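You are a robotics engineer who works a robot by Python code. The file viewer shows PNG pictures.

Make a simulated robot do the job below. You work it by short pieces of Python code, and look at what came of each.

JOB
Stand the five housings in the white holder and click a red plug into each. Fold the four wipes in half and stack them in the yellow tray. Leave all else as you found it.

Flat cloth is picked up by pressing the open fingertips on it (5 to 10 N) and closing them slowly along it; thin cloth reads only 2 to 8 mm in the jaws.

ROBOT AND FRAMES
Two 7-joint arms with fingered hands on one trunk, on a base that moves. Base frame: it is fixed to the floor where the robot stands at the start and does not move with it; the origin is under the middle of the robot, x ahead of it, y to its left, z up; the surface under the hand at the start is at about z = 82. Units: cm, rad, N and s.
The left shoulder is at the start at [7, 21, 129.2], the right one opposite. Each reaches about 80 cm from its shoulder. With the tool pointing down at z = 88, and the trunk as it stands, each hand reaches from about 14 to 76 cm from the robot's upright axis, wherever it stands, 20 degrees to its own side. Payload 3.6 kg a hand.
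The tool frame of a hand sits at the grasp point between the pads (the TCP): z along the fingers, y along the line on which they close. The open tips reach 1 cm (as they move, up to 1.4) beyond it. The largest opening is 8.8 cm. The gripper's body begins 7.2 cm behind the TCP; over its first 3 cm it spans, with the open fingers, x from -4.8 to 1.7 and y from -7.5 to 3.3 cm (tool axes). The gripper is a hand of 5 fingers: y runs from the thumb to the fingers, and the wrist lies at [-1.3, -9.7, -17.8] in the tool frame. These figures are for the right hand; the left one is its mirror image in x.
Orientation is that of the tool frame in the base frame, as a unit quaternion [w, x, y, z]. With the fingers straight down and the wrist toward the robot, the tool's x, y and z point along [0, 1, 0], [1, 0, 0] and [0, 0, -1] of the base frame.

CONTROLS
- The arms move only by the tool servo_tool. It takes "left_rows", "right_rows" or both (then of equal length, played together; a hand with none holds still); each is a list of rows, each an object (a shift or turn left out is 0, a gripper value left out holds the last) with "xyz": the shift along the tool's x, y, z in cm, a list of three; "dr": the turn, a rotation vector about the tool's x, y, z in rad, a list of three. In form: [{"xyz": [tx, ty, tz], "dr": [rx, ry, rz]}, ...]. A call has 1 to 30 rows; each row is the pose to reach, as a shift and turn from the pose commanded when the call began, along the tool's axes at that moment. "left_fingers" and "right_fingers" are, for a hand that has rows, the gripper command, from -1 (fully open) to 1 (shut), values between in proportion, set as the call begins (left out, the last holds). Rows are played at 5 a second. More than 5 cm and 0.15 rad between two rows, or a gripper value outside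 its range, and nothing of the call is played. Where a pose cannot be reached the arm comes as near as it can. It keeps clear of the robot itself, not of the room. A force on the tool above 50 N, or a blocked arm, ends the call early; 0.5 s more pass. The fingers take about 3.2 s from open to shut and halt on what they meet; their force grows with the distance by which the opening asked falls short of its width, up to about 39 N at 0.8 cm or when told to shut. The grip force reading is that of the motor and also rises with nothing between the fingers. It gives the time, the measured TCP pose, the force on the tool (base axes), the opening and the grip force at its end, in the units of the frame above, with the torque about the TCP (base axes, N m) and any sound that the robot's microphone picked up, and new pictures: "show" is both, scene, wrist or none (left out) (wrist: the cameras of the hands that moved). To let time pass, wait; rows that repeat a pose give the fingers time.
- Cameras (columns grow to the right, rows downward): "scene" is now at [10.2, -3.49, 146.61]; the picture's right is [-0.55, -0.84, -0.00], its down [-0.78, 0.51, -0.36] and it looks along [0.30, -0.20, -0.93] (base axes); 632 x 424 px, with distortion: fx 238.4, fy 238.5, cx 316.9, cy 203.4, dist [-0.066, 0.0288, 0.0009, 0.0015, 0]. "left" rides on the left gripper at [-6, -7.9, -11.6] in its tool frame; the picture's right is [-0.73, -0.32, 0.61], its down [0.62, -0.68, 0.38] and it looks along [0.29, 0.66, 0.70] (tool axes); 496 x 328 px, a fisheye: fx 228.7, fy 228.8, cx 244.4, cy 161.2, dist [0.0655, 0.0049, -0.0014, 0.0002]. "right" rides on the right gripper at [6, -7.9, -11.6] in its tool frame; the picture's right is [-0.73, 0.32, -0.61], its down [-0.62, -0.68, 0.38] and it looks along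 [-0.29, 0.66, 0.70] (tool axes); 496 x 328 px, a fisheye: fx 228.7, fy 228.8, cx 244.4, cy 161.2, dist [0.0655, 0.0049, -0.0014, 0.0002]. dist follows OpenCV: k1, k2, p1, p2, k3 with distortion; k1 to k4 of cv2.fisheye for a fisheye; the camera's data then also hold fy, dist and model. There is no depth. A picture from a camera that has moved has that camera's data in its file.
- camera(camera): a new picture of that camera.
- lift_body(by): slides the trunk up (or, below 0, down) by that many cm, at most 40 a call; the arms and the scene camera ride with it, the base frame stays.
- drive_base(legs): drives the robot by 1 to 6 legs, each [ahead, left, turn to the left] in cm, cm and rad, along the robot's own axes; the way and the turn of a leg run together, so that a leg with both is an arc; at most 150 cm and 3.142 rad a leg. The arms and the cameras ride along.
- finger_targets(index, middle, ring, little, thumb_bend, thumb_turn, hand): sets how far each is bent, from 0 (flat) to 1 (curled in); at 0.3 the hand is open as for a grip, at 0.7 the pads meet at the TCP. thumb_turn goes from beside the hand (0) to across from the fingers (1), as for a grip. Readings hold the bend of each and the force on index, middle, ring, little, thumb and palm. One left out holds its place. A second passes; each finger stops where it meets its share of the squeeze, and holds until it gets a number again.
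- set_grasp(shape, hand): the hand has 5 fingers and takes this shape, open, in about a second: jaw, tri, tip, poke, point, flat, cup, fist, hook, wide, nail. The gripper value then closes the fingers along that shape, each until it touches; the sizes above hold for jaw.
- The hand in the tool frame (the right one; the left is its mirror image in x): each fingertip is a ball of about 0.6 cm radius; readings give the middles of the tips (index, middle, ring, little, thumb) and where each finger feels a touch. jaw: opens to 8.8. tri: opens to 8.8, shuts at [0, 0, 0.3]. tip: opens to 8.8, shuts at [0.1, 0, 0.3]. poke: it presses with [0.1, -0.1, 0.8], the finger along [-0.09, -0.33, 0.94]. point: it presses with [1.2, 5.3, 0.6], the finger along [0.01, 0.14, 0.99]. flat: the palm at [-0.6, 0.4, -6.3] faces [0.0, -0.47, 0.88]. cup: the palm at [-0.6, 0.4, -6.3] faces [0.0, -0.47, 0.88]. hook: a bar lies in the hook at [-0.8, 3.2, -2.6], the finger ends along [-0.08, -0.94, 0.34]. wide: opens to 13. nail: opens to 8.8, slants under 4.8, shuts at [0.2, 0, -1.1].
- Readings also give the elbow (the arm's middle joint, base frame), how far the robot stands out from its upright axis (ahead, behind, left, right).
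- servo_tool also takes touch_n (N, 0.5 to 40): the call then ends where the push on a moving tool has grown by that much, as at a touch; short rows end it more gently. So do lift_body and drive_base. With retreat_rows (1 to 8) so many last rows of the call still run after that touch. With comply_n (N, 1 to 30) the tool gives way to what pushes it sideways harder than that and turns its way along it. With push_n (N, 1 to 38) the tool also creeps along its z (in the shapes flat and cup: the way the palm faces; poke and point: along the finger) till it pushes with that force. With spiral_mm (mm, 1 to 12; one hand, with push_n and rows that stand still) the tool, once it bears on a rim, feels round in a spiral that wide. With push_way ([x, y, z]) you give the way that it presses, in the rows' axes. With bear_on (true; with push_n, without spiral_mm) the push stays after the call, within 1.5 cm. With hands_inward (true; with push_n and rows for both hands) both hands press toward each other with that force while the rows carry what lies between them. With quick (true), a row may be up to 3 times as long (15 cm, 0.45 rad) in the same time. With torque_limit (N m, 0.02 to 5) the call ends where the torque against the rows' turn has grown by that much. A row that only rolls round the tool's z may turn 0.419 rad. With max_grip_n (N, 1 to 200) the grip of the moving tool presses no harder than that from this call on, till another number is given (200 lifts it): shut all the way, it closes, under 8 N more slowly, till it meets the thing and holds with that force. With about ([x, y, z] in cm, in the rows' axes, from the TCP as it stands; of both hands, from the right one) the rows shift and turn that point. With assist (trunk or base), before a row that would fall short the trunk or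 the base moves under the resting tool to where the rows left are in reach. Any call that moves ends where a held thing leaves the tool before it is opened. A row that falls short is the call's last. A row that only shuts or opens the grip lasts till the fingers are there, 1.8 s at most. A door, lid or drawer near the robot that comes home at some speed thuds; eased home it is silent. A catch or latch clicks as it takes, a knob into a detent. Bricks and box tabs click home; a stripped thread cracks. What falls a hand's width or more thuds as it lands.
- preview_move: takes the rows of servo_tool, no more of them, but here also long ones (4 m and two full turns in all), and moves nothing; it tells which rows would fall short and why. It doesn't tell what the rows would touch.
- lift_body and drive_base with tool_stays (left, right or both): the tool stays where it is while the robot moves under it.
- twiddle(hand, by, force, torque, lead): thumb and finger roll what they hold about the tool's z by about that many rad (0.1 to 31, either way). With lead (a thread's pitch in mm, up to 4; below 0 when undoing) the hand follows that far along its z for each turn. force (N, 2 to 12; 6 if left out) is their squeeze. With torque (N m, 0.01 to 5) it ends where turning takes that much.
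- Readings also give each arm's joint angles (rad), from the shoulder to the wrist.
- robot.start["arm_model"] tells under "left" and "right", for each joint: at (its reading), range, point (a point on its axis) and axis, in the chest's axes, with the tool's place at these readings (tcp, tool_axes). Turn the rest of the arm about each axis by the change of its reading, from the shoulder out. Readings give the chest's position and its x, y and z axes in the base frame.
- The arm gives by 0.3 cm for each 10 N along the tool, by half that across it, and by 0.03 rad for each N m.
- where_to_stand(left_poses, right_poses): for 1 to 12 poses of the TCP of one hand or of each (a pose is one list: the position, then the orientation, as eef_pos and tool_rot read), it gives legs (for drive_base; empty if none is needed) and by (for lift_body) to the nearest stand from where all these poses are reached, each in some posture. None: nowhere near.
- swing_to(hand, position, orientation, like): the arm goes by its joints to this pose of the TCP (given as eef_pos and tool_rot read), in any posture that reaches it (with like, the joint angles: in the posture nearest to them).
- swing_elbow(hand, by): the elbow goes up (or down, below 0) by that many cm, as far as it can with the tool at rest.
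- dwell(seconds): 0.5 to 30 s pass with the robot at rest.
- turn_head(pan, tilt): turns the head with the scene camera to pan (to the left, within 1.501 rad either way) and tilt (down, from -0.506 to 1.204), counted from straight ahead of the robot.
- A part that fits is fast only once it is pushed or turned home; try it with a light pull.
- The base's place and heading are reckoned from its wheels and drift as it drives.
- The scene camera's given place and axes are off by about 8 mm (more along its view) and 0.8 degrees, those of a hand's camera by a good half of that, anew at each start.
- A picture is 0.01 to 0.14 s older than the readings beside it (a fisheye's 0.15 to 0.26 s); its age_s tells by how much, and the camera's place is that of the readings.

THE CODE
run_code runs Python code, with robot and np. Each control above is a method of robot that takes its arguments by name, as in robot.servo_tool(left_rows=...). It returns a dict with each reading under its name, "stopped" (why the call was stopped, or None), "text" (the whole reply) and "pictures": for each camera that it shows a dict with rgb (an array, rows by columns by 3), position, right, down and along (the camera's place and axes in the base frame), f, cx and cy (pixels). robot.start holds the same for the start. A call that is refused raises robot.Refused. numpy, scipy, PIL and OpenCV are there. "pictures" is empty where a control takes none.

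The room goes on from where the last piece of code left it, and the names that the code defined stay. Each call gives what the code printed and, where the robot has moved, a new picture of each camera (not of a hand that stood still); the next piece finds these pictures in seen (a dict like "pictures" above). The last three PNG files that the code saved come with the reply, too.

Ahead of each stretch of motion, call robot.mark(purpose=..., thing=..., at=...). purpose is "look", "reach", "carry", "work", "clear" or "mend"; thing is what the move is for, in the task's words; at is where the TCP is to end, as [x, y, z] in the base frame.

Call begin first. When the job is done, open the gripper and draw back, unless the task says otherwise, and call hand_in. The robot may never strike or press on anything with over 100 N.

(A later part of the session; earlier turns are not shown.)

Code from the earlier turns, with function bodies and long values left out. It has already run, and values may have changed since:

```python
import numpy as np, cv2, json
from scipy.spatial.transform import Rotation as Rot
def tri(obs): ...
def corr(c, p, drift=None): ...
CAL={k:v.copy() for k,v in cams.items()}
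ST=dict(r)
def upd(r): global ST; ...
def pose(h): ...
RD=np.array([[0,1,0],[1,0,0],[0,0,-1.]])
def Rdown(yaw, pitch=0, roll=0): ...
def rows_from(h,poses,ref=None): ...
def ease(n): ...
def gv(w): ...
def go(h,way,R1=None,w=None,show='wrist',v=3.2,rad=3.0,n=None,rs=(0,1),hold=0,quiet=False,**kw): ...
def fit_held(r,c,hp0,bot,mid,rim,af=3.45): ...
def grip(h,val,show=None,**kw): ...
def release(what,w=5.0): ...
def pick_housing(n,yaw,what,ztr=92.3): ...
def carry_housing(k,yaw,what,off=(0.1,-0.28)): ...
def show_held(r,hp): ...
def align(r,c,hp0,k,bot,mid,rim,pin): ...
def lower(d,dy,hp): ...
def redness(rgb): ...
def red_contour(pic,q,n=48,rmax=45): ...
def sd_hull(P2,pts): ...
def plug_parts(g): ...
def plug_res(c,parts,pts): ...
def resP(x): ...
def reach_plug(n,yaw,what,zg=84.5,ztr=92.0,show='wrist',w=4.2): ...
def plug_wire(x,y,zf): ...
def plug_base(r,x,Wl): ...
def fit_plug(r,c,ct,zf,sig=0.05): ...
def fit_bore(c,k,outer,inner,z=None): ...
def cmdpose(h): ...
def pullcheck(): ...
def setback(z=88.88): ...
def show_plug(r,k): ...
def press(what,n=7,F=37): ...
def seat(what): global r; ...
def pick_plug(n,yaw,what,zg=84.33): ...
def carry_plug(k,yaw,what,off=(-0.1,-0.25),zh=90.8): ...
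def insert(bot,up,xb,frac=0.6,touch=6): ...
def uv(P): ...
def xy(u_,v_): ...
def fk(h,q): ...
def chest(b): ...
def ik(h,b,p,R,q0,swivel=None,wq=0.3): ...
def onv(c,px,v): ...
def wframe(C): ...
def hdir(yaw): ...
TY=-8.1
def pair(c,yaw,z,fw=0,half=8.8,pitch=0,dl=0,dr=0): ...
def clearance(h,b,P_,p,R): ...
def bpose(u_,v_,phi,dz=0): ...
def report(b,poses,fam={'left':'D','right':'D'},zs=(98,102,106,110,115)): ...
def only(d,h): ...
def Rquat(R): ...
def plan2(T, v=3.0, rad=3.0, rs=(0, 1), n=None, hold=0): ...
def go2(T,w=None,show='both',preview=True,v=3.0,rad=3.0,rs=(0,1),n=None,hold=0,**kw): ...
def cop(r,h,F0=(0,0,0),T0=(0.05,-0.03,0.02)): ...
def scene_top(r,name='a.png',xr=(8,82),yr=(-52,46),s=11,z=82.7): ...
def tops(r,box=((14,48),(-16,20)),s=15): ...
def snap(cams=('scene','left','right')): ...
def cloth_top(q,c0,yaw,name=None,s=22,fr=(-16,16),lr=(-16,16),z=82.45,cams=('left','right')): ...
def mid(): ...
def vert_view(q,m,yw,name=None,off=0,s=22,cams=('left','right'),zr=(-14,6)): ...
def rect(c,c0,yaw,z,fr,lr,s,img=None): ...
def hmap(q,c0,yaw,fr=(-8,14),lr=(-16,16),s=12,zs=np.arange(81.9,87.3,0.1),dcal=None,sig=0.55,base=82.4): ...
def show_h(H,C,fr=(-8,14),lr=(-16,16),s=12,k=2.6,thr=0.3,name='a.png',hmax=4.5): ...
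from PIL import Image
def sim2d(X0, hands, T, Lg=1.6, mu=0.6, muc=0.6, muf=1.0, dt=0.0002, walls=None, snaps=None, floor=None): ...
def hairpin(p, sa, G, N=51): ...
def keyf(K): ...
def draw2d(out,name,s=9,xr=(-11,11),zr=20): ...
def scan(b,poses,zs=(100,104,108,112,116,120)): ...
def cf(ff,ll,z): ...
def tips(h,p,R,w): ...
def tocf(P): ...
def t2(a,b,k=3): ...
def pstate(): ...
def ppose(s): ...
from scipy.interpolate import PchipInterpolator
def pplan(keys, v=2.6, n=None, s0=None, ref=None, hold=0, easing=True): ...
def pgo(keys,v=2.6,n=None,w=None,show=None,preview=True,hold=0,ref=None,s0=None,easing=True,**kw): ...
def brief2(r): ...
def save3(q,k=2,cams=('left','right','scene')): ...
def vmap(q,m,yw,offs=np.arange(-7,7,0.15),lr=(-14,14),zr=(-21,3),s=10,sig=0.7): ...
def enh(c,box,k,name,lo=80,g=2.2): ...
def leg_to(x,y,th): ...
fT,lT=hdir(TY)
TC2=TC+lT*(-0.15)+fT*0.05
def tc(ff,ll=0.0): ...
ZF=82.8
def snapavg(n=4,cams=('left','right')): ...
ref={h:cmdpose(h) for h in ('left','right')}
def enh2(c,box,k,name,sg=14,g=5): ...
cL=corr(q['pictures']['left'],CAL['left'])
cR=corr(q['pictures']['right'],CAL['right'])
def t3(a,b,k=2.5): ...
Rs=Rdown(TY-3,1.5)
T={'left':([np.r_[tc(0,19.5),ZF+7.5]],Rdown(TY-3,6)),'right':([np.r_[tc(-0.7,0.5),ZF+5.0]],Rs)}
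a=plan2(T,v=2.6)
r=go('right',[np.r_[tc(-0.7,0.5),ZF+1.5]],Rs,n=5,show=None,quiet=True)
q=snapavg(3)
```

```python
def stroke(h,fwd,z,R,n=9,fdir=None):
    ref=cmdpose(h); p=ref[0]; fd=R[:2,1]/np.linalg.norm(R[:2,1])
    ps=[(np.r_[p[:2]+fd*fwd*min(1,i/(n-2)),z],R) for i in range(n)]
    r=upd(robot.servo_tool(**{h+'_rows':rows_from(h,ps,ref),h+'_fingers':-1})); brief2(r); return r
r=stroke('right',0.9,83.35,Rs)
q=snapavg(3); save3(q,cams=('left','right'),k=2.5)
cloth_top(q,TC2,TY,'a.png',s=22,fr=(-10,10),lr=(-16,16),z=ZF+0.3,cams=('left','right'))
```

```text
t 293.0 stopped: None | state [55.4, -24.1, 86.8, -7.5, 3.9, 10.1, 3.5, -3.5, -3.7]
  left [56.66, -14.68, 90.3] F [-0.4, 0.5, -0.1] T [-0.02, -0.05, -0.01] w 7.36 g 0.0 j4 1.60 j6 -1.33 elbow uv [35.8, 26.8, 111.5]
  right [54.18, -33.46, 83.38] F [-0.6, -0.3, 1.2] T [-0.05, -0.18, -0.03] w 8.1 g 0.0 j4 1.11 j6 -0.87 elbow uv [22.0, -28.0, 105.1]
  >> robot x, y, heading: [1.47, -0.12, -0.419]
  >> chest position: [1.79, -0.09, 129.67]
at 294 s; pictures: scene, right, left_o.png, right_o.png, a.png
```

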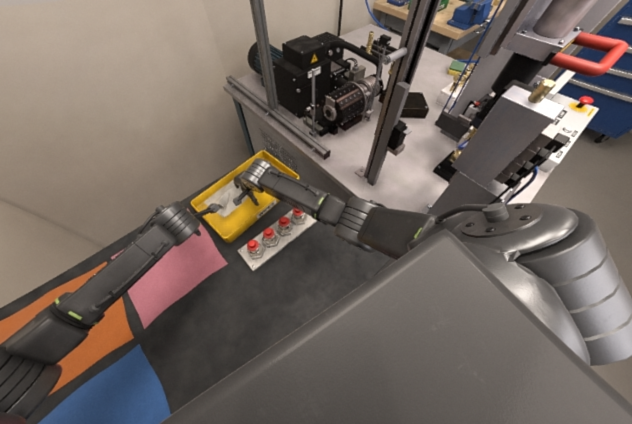

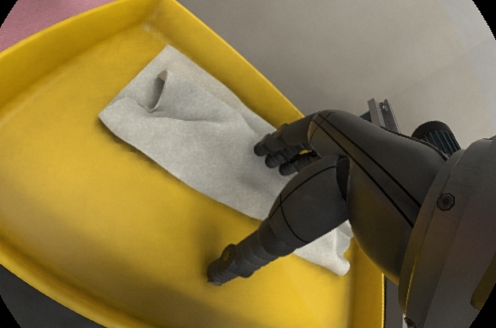

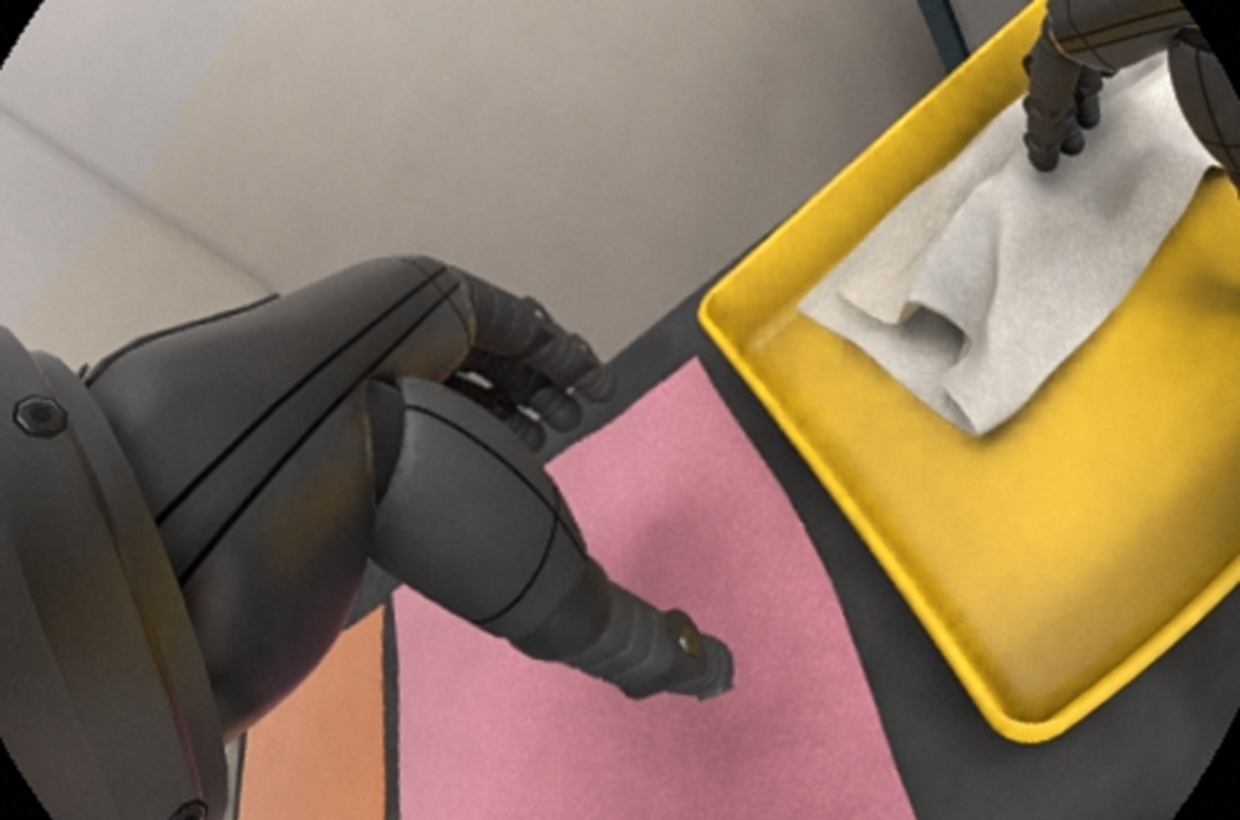

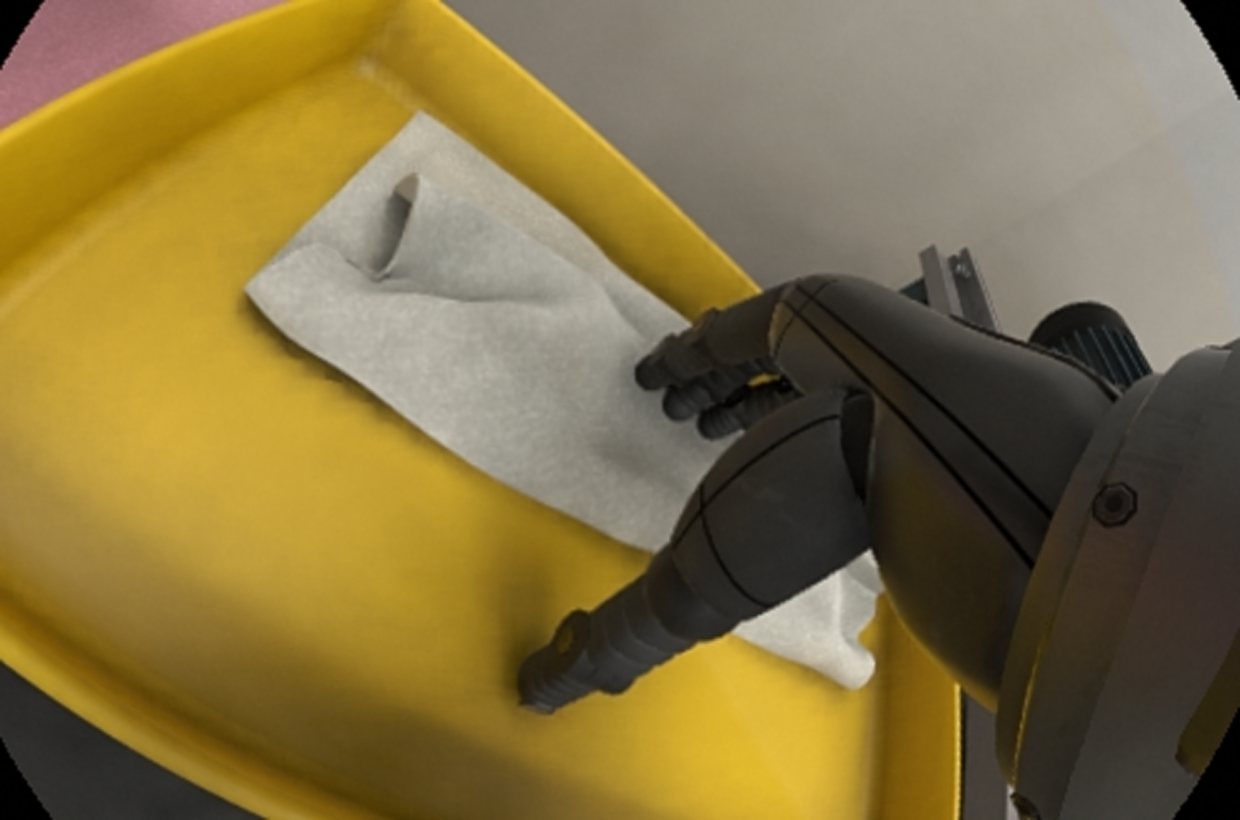

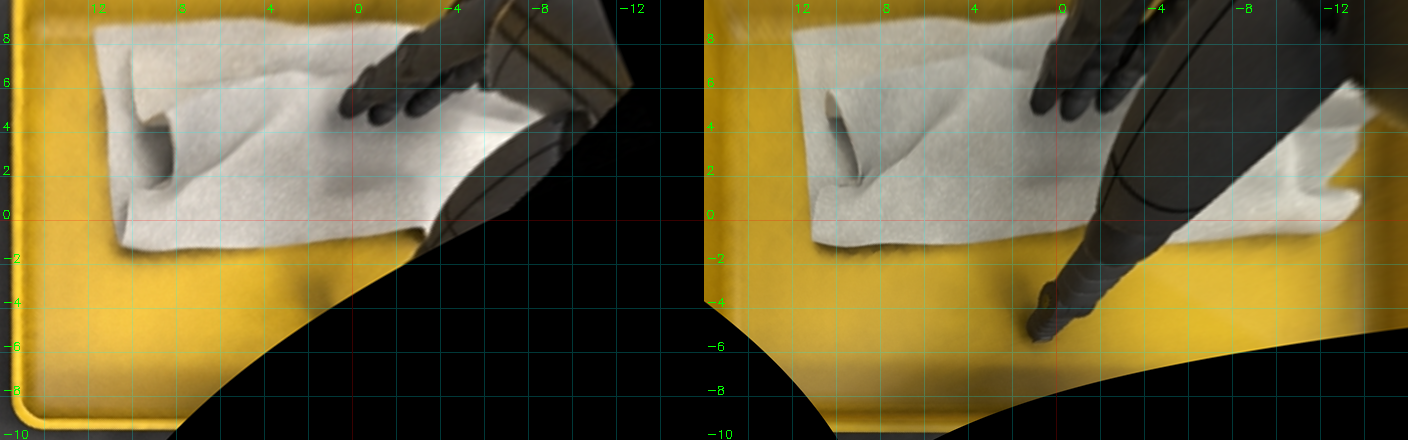

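```python
ROLL=[0.0]
def ppose(s):
    ff,ll=hdir(s[3]); ro=s[9] if len(s)>9 else 0
    return {'left':(np.r_[s[:2]+ll*s[5],s[2]+s[6]],Rdown(s[3]+s[7],s[4],-ro)),'right':(np.r_[s[:2]-ll*s[5],s[2]-s[6]],Rdown(s[3]+s[8],s[4],ro))}
def angs(R):
    e=Rot.from_matrix(R@RD.T).as_euler('ZYX',degrees=True); return e[0],-e[1],e[2]
def pstate():
    m,yw,hf=mid(); pl,Rl=pose('left'); pr,Rr=pose('right'); al,ar=angs(Rl),angs(Rr)
    return np.array([m[0],m[1],m[2],yw,(al[1]+ar[1])/2,hf if abs(pl[2]-pr[2])<1e-6 else np.linalg.norm((pl-pr)[:2])/2,(pl[2]-pr[2])/2,al[0]-yw,ar[0]-yw,(ar[2]-al[2])/2])
def pplan(keys,v=2.6,n=None,s0=None,ref=None,hold=0,easing=True):
    S=[pstate() if s0 is None else s0]
    for k in keys:
        s=S[-1].copy()
        if 'c' in k: s[:2]=k['c']
        for i,nm in ((2,'z'),(3,'yaw'),(4,'pitch'),(5,'half'),(6,'dz'),(7,'ol'),(8,'or_'),(9,'roll')):
            if nm in k: s[i]=k[nm]
        S.append(s)
    S=np.array(S); D=np.diff(S,axis=0); d=np.sqrt((D[:,:3]**2).sum(1)+(0.4*D[:,3])**2+(0.4*D[:,4])**2+D[:,5]**2+D[:,6]**2+(0.4*D[:,9])**2)+1e-3; t=np.r_[0,np.cumsum(d)]
    if n is None: n=int(max(2,np.ceil(1.38*t[-1]/v)))
    I=PchipInterpolator(t,S); E=ease(n) if easing else np.arange(1,n+1)/n; st=[I(e*t[-1]) for e in E]; st+=[st[-1]]*hold
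    return {h+'_rows':rows_from(h,[ppose(s)[h] for s in st],None if ref is None else ref[h]) for h in ('left','right')},np.array(st)
print(pstate().round(1))
R_=Rdown(0,0,10); print('right wrist offset with roll +10',R_@np.array([-1.3,-9.7,-17.8]))
for half,ro in ((7,8),(7,10),(7.5,5),(7.5,8),(8,5),(8,0)):
    s=np.r_[tc(0.4,-1.2),ZF+4.2,TY,3,half,0,0,0,ro]; P=ppose(s); pr,_=pose('right')
    T={'left':([P['left'][0]+[0,0,2],P['left'][0]],P['left'][1]),'right':([pr+[0,0,4.5],P['right'][0]+[0,0,0.5],P['right'][0]],P['right'][1])}
    print(half,ro,robot.preview_move(**plan2(T))['text'][:230].split('\nleft f')[0])
```

```text
[ 55.4 -24.1  86.8  -7.5   3.9   9.5   3.5  -3.5  -3.7  -0.1]
right wrist offset with roll +10 [-9.7   -4.371 17.304]
7 8 every row is in reach
7 10 every row is in reach
7.5 5 every row is in reach
7.5 8 every row is in reach
8 5 every row is in reach
8 0 every row is in reach
at 295 s; pictures: scene, right
```

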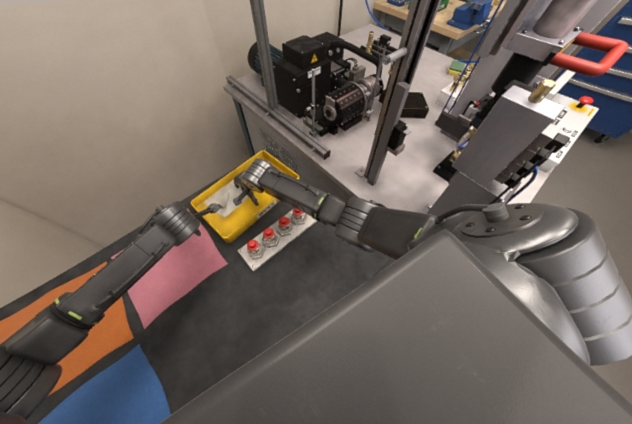

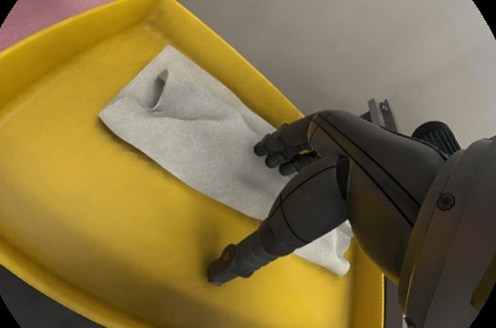

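```python
robot.mark(purpose='mend',thing='white wipe',at=[float(v) for v in np.r_[tc(0.3,-8.3),ZF+1.0]])
pr,Rr=pose('right')
r=go('right',[pr+[0,0,4.2]],Rr,n=3,show=None,quiet=True)
r=pgo([dict(c=tc(0.0,-1.2),z=ZF+4.6,yaw=TY+1,pitch=3,half=7.1,dz=0,ol=0,or_=0,roll=9)],v=2.6,w=3.0)
q=snapavg(4); save3(q,cams=('left','right'),k=2.5)
cloth_top(q,TC2,TY,'a.png',s=22,fr=(-8,12),lr=(-16,16),z=ZF+0.5,cams=('left','right'))
```

```text
t 299.1 stopped: None | state [53.8, -35.1, 87.4, -6.7, 2.8, 7.1, 0.0, -0.5, -0.1, 9.0]
  left [54.6, -28.0, 87.39] F [-0.5, 0.6, 0.4] T [-0.04, -0.01, -0.02] w 2.84 g 0.0 j4 1.09 j6 -1.16 elbow uv [35.5, 14.3, 110.6]
  right [52.93, -42.12, 87.35] F [-0.1, 0.3, -1.0] T [0.01, -0.09, -0.02] w 2.92 g 0.0 j4 1.07 j6 -0.86 elbow uv [22.0, -33.8, 107.5]
  >> robot x, y, heading: [1.46, -0.12, -0.419]
  >> chest position: [1.79, -0.21, 129.71]
at 299 s; pictures: scene, right, left, left_o.png, right_o.png, a.png
```

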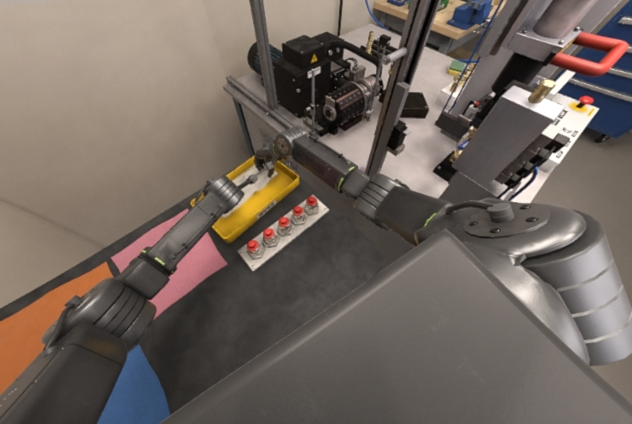

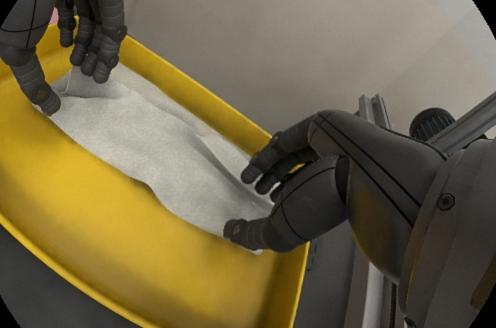

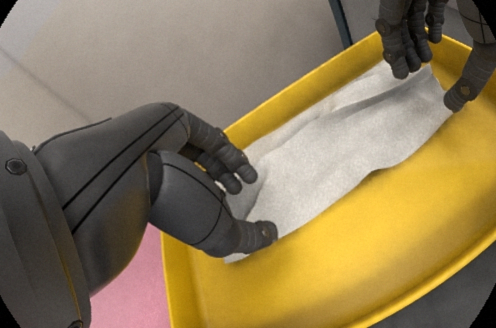

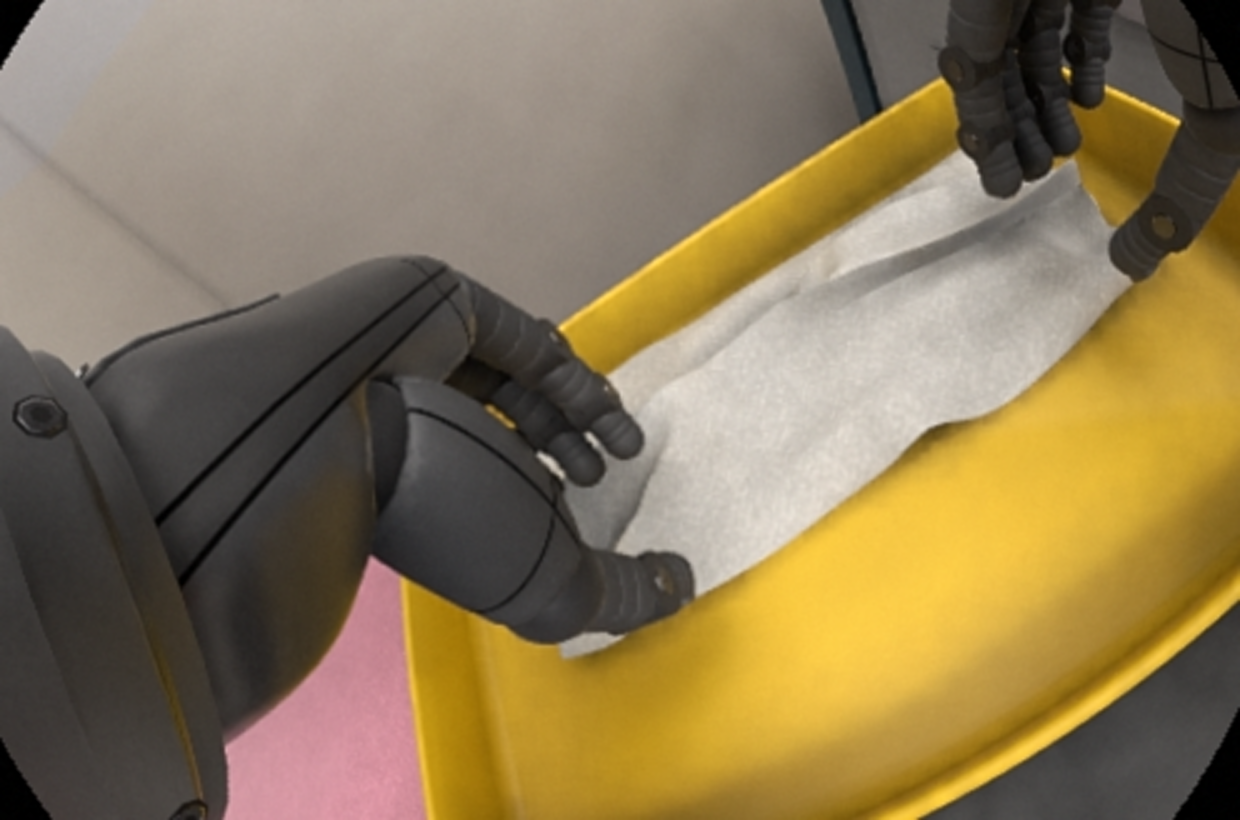

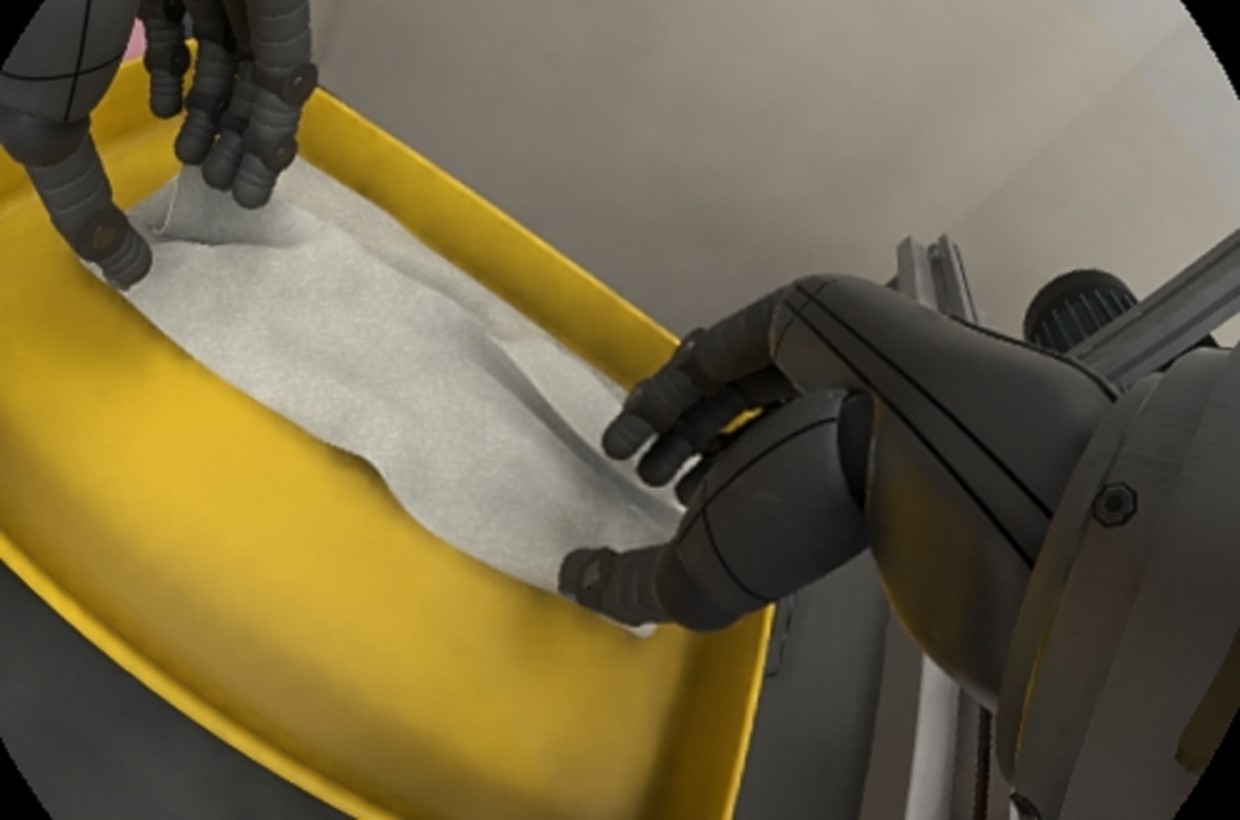

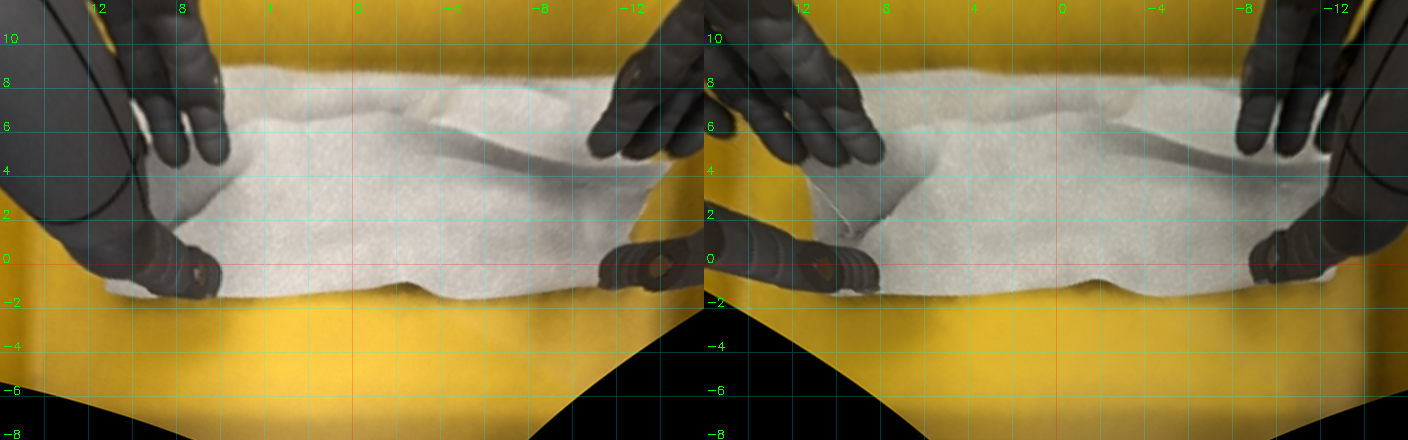

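```python
r=pgo([dict(c=tc(-0.15,-1.2),z=ZF+1.05,yaw=TY+1.5,pitch=3,ol=0,or_=0)],v=1.2)
a,st=pplan([dict(c=tc(-1.0,-1.2),z=ZF+1.05)],n=6,hold=4)
r=upd(robot.servo_tool(**a,left_fingers=1,right_fingers=1,max_grip_n=12)); brief2(r)
q=snapavg(3); save3(q,cams=('left','right'),k=2.5)
```

```text
t 300.7 stopped: None | state [53.6, -35.1, 83.9, -6.8, 3.2, 7.1, 0.0, 0.0, 0.0, 9.0]
  left [54.49, -28.04, 83.9] F [-1.1, 0.2, 0.5] T [0.02, -0.08, 0.04] w 2.84 g 0.0 j4 0.95 j6 -1.06 elbow uv [34.3, 12.8, 109.7]
  right [52.8, -42.12, 83.85] F [-0.5, -0.4, -0.8] T [0.07, -0.13, 0.02] w 2.92 g 0.1 j4 0.93 j6 -0.76 elbow uv [22.4, -32.7, 107.3]
  >> robot x, y, heading: [1.47, -0.12, -0.419]
  >> chest position: [1.77, -0.22, 129.71]
t 302.7 stopped: None | state [52.8, -34.9, 83.9, -7.1, 3.3, 7.1, -0.0, 0.2, 0.3, 9.1]
  left [53.64, -27.87, 83.85] F [-0.3, 0.5, 0.9] T [-0.01, 0.03, -0.04] w 0.0 g 11.8 j4 0.99 j6 -1.08 elbow uv [34.5, 13.3, 109.6]
  right [51.89, -42.0, 83.9] F [0.1, 0.2, 1.2] T [0.06, -0.06, 0.01] w 0.0 g 12.5 j4 1.01 j6 -0.76 elbow uv [21.3, -33.3, 106.7]
  >> robot x, y, heading: [1.47, -0.12, -0.419]
  >> chest position: [1.73, -0.18, 129.7]
at 304 s; pictures: scene, right, left, left_o.png, right_o.png
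```

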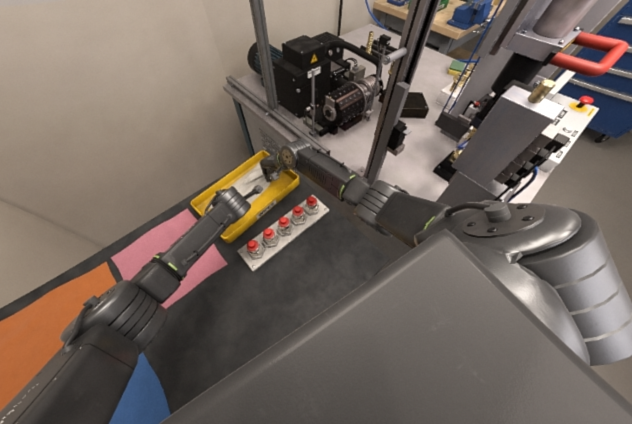

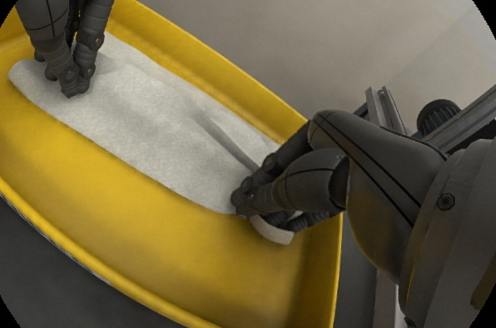

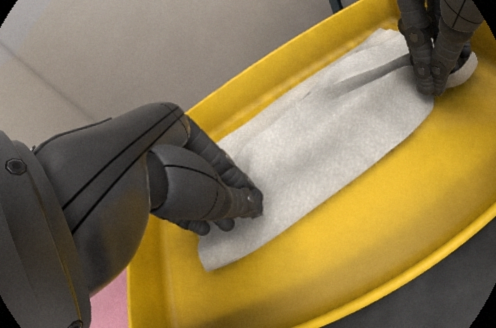

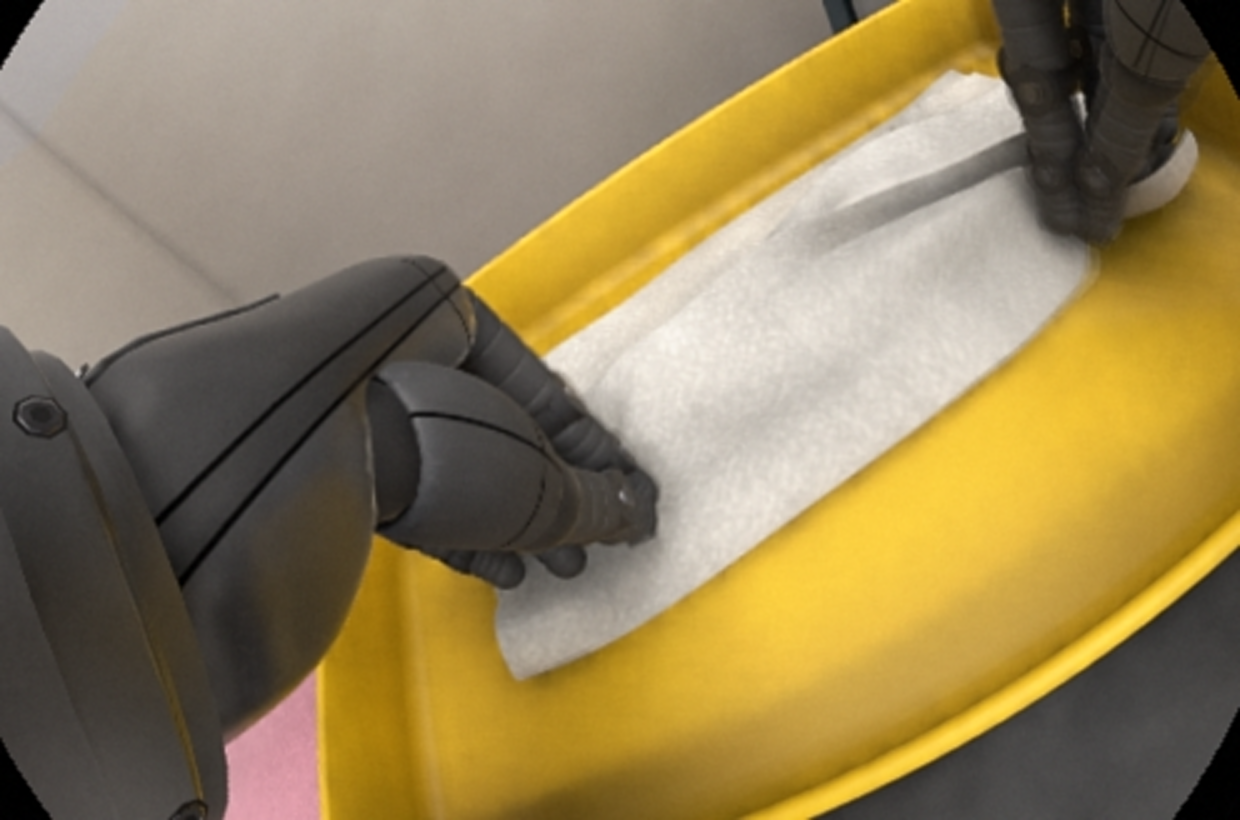

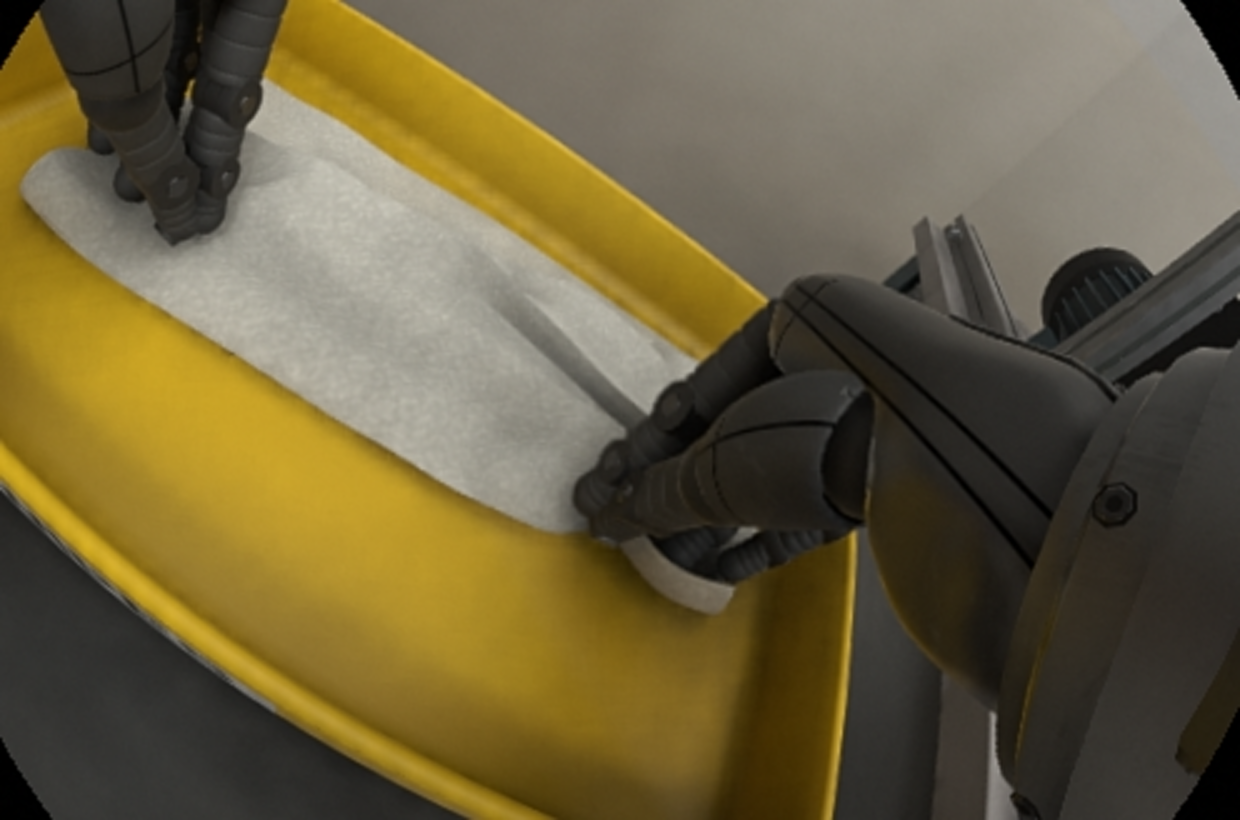

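```python
q=snapavg(6)
cloth_top(q,TC2,TY,'a.png',s=22,fr=(-8,12),lr=(-16,16),z=ZF+0.4,cams=('left','right'))
enh2(q['pictures']['left'],(190,10,496,290),4,'b.png'); enh2(q['pictures']['right'],(0,10,310,260),4,'c.png')
for h in ('left','right'): print(ST[h+'_fingertips'],ST[h+'_bend'])
```

```text
[[-0.13, 0.39, 0.43], [0.81, 0.06, 0.4], [2.31, -0.15, 0.01], [3.65, -0.02, -1.01], [0.24, -0.17, 0.28]] [0.67, 0.71, 0.72, 0.72, 0.7, 1.0]
[[0.53, 0.12, 0.32], [-0.9, 0.39, 0.39], [-2.33, -0.08, 0.13], [-3.55, -0.02, -1.0], [-0.1, -0.54, 0.39]] [0.7, 0.7, 0.72, 0.72, 0.17, 1.0]
at 308 s; pictures: a.png, b.png, c.png
```

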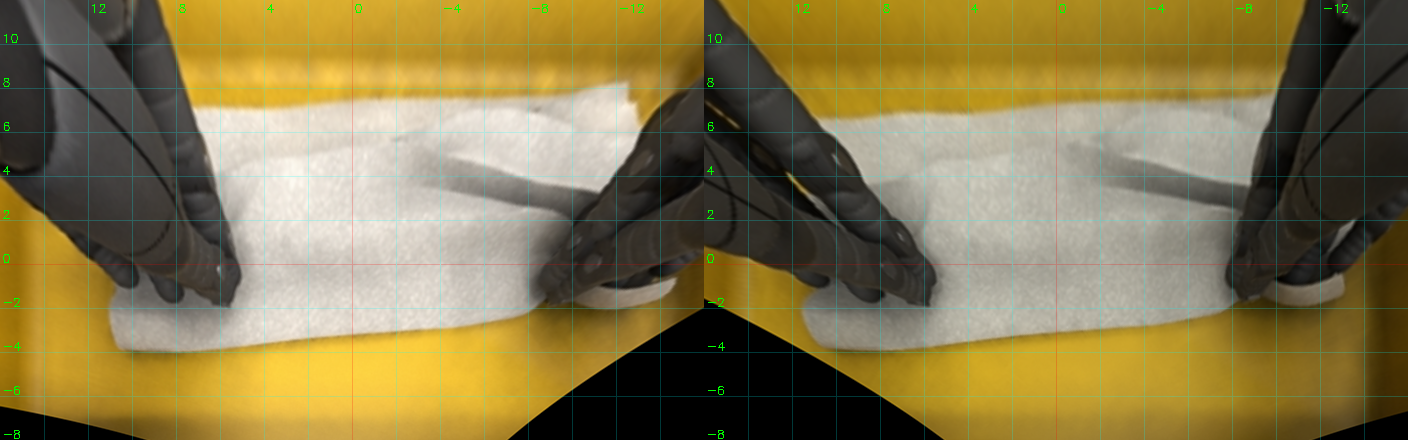

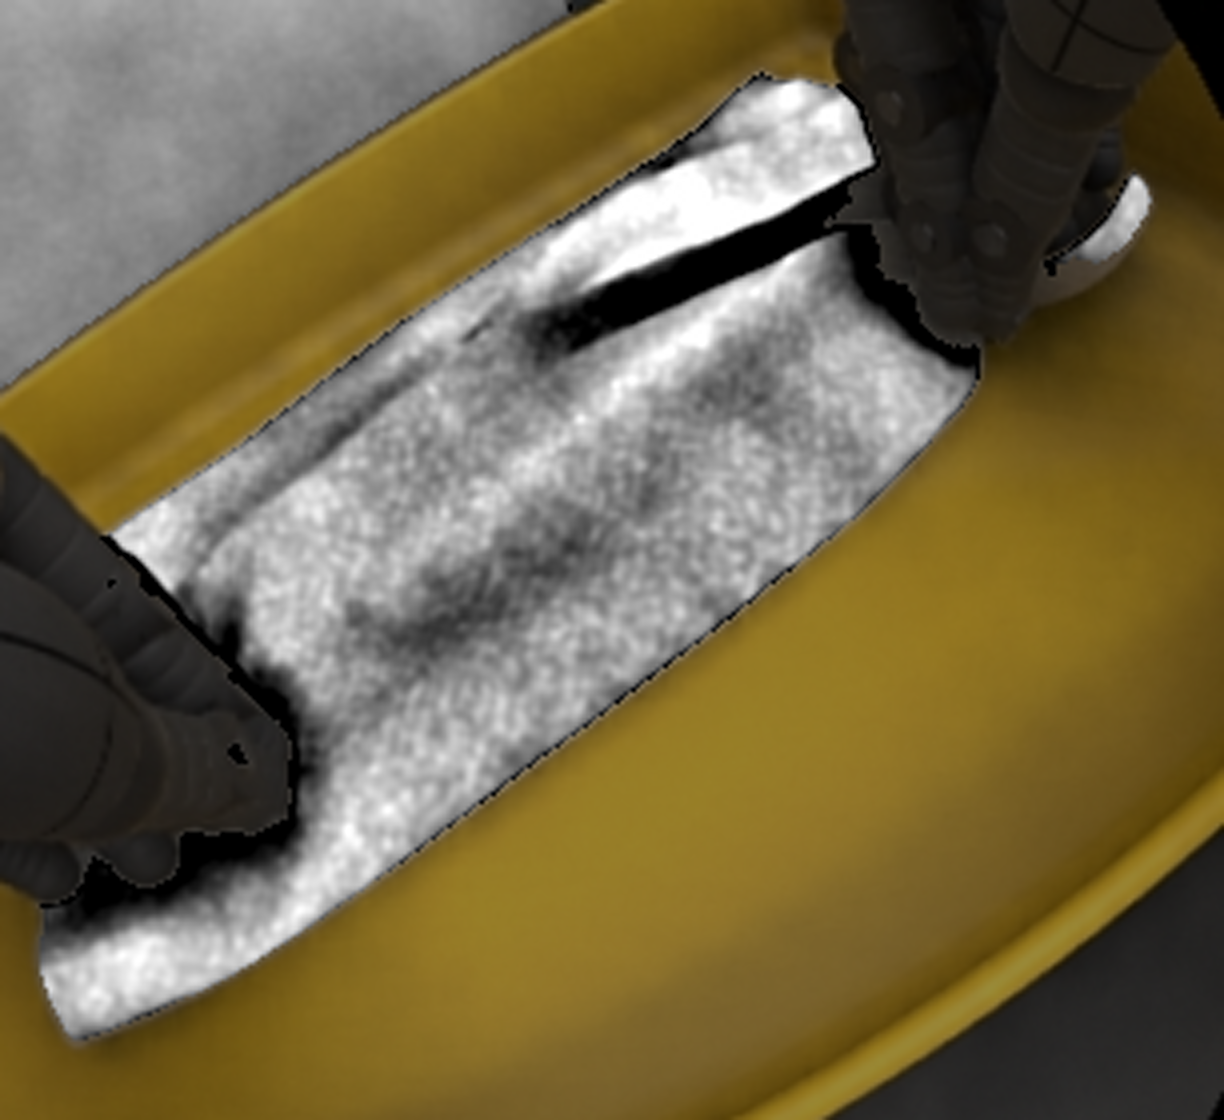

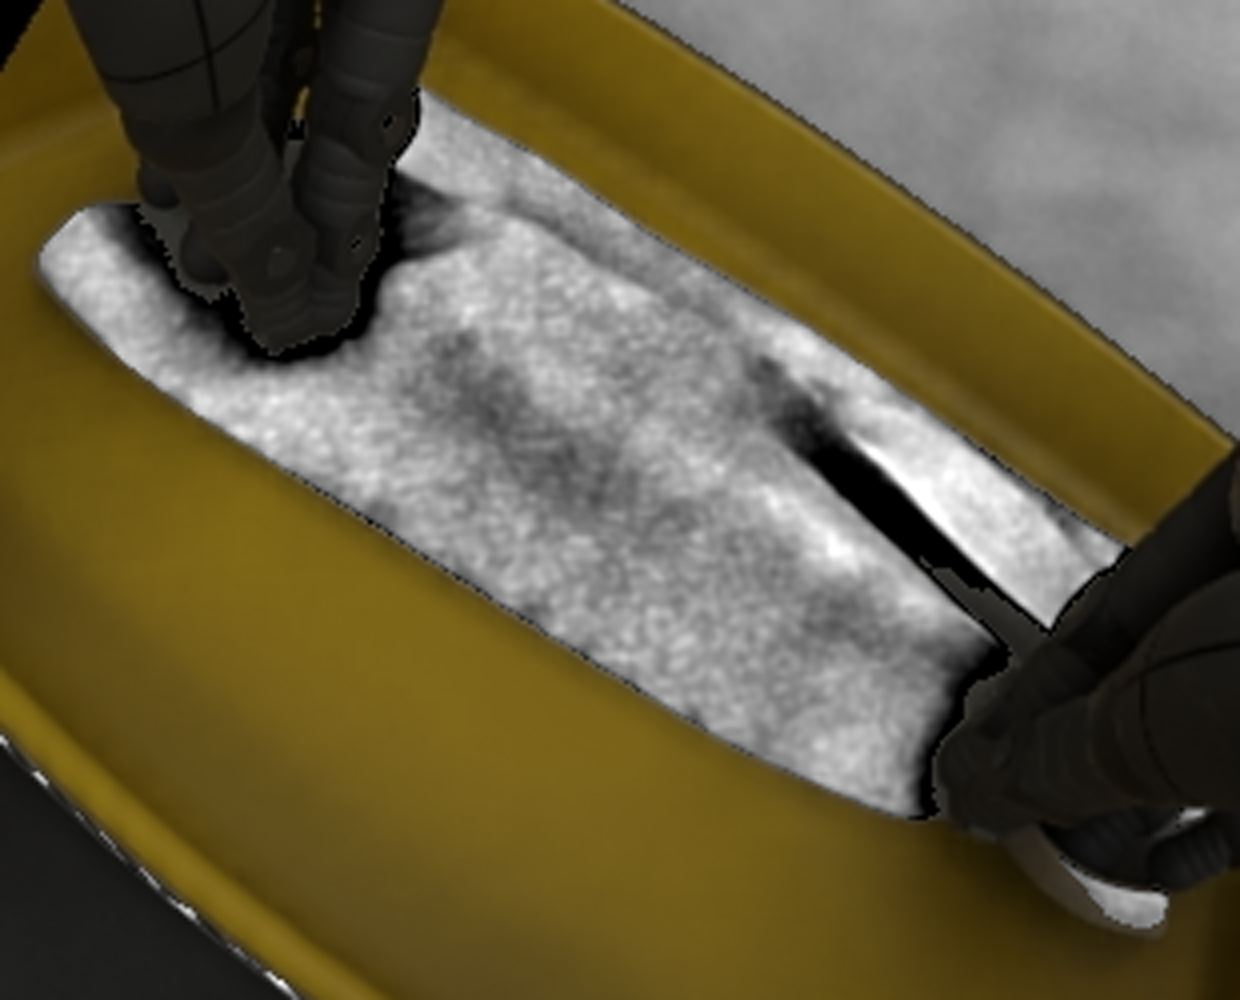

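```python
robot.mark(purpose='work',thing='white wipe',at=[float(v) for v in np.r_[tc(-2.8,-8.3),ZF+1.2]])
pl,Rl=pose('left'); pr,Rr=pose('right')
Rl2=Rdown(angs(Rl)[0],6,-9)
T={'left':([np.r_[pl[:2],83.6]],Rl2),'right':([pr+np.r_[-fT*1.8,0.2]],Rr)}
r=upd(robot.servo_tool(**plan2(T,n=5,hold=1))); brief2(r)
r=upd(robot.finger_targets(index=0.25,middle=0.25,ring=0.25,little=0.25,hand='left')); brief2(r); print(r['left_fingertips'],r['left_bend'])
q=snapavg(3); save3(q,cams=('left','right'),k=2.5)
cloth_top(q,TC2,TY,'a.png',s=22,fr=(-8,12),lr=(-16,16),z=ZF+0.4,cams=('left','right'))
```

```text
t 309.5 stopped: None | state [51.8, -34.8, 83.8, -14.1, 4.7, 7.1, -0.2, 7.2, 7.3, 8.9]
  left [53.54, -27.9, 83.69] F [-0.5, -0.4, 1.3] T [0.04, -0.14, 0.03] w 0.0 g 12.0 j4 1.00 j6 -1.08 elbow uv [34.2, 13.2, 109.3]
  right [50.07, -41.75, 84.01] F [0.0, -0.5, -0.7] T [0.12, -0.1, 0.05] w 0.0 g 12.2 j4 1.13 j6 -0.79 elbow uv [19.3, -34.2, 105.8]
  >> robot x, y, heading: [1.47, -0.12, -0.419]
  >> chest position: [1.72, -0.2, 129.7]
t 310.8 stopped: None | state [51.8, -34.8, 83.9, -14.2, 4.8, 7.1, -0.1, 7.4, 7.4, 8.9]
  left [53.56, -27.91, 83.81] F [-2.2, 0.0, 5.5] T [0.07, -0.2, 0.03] w 0.0 g 0.0 j4 1.00 j6 -1.08 elbow uv [34.2, 13.2, 109.4]
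  right [50.06, -41.73, 84.04] F [0.0, -0.2, -0.7] T [0.11, -0.09, 0.06] w 0.0 g 11.7 j4 1.12 j6 -0.79 elbow uv [19.3, -34.2, 105.8]
  >> robot x, y, heading: [1.46, -0.12, -0.419]
  >> chest position: [1.63, -0.17, 129.7]
[[-0.45, 1.92, 0.72], [0.93, 1.93, 0.64], [2.17, 2.09, 0.5], [4.1, 2.36, -0.71], [0.0, 1.3, -0.17]] [0.52, 0.55, 0.54, 0.52, 0.7, 1.0]
at 312 s; pictures: scene, right, left_o.png, right_o.png, a.png
```

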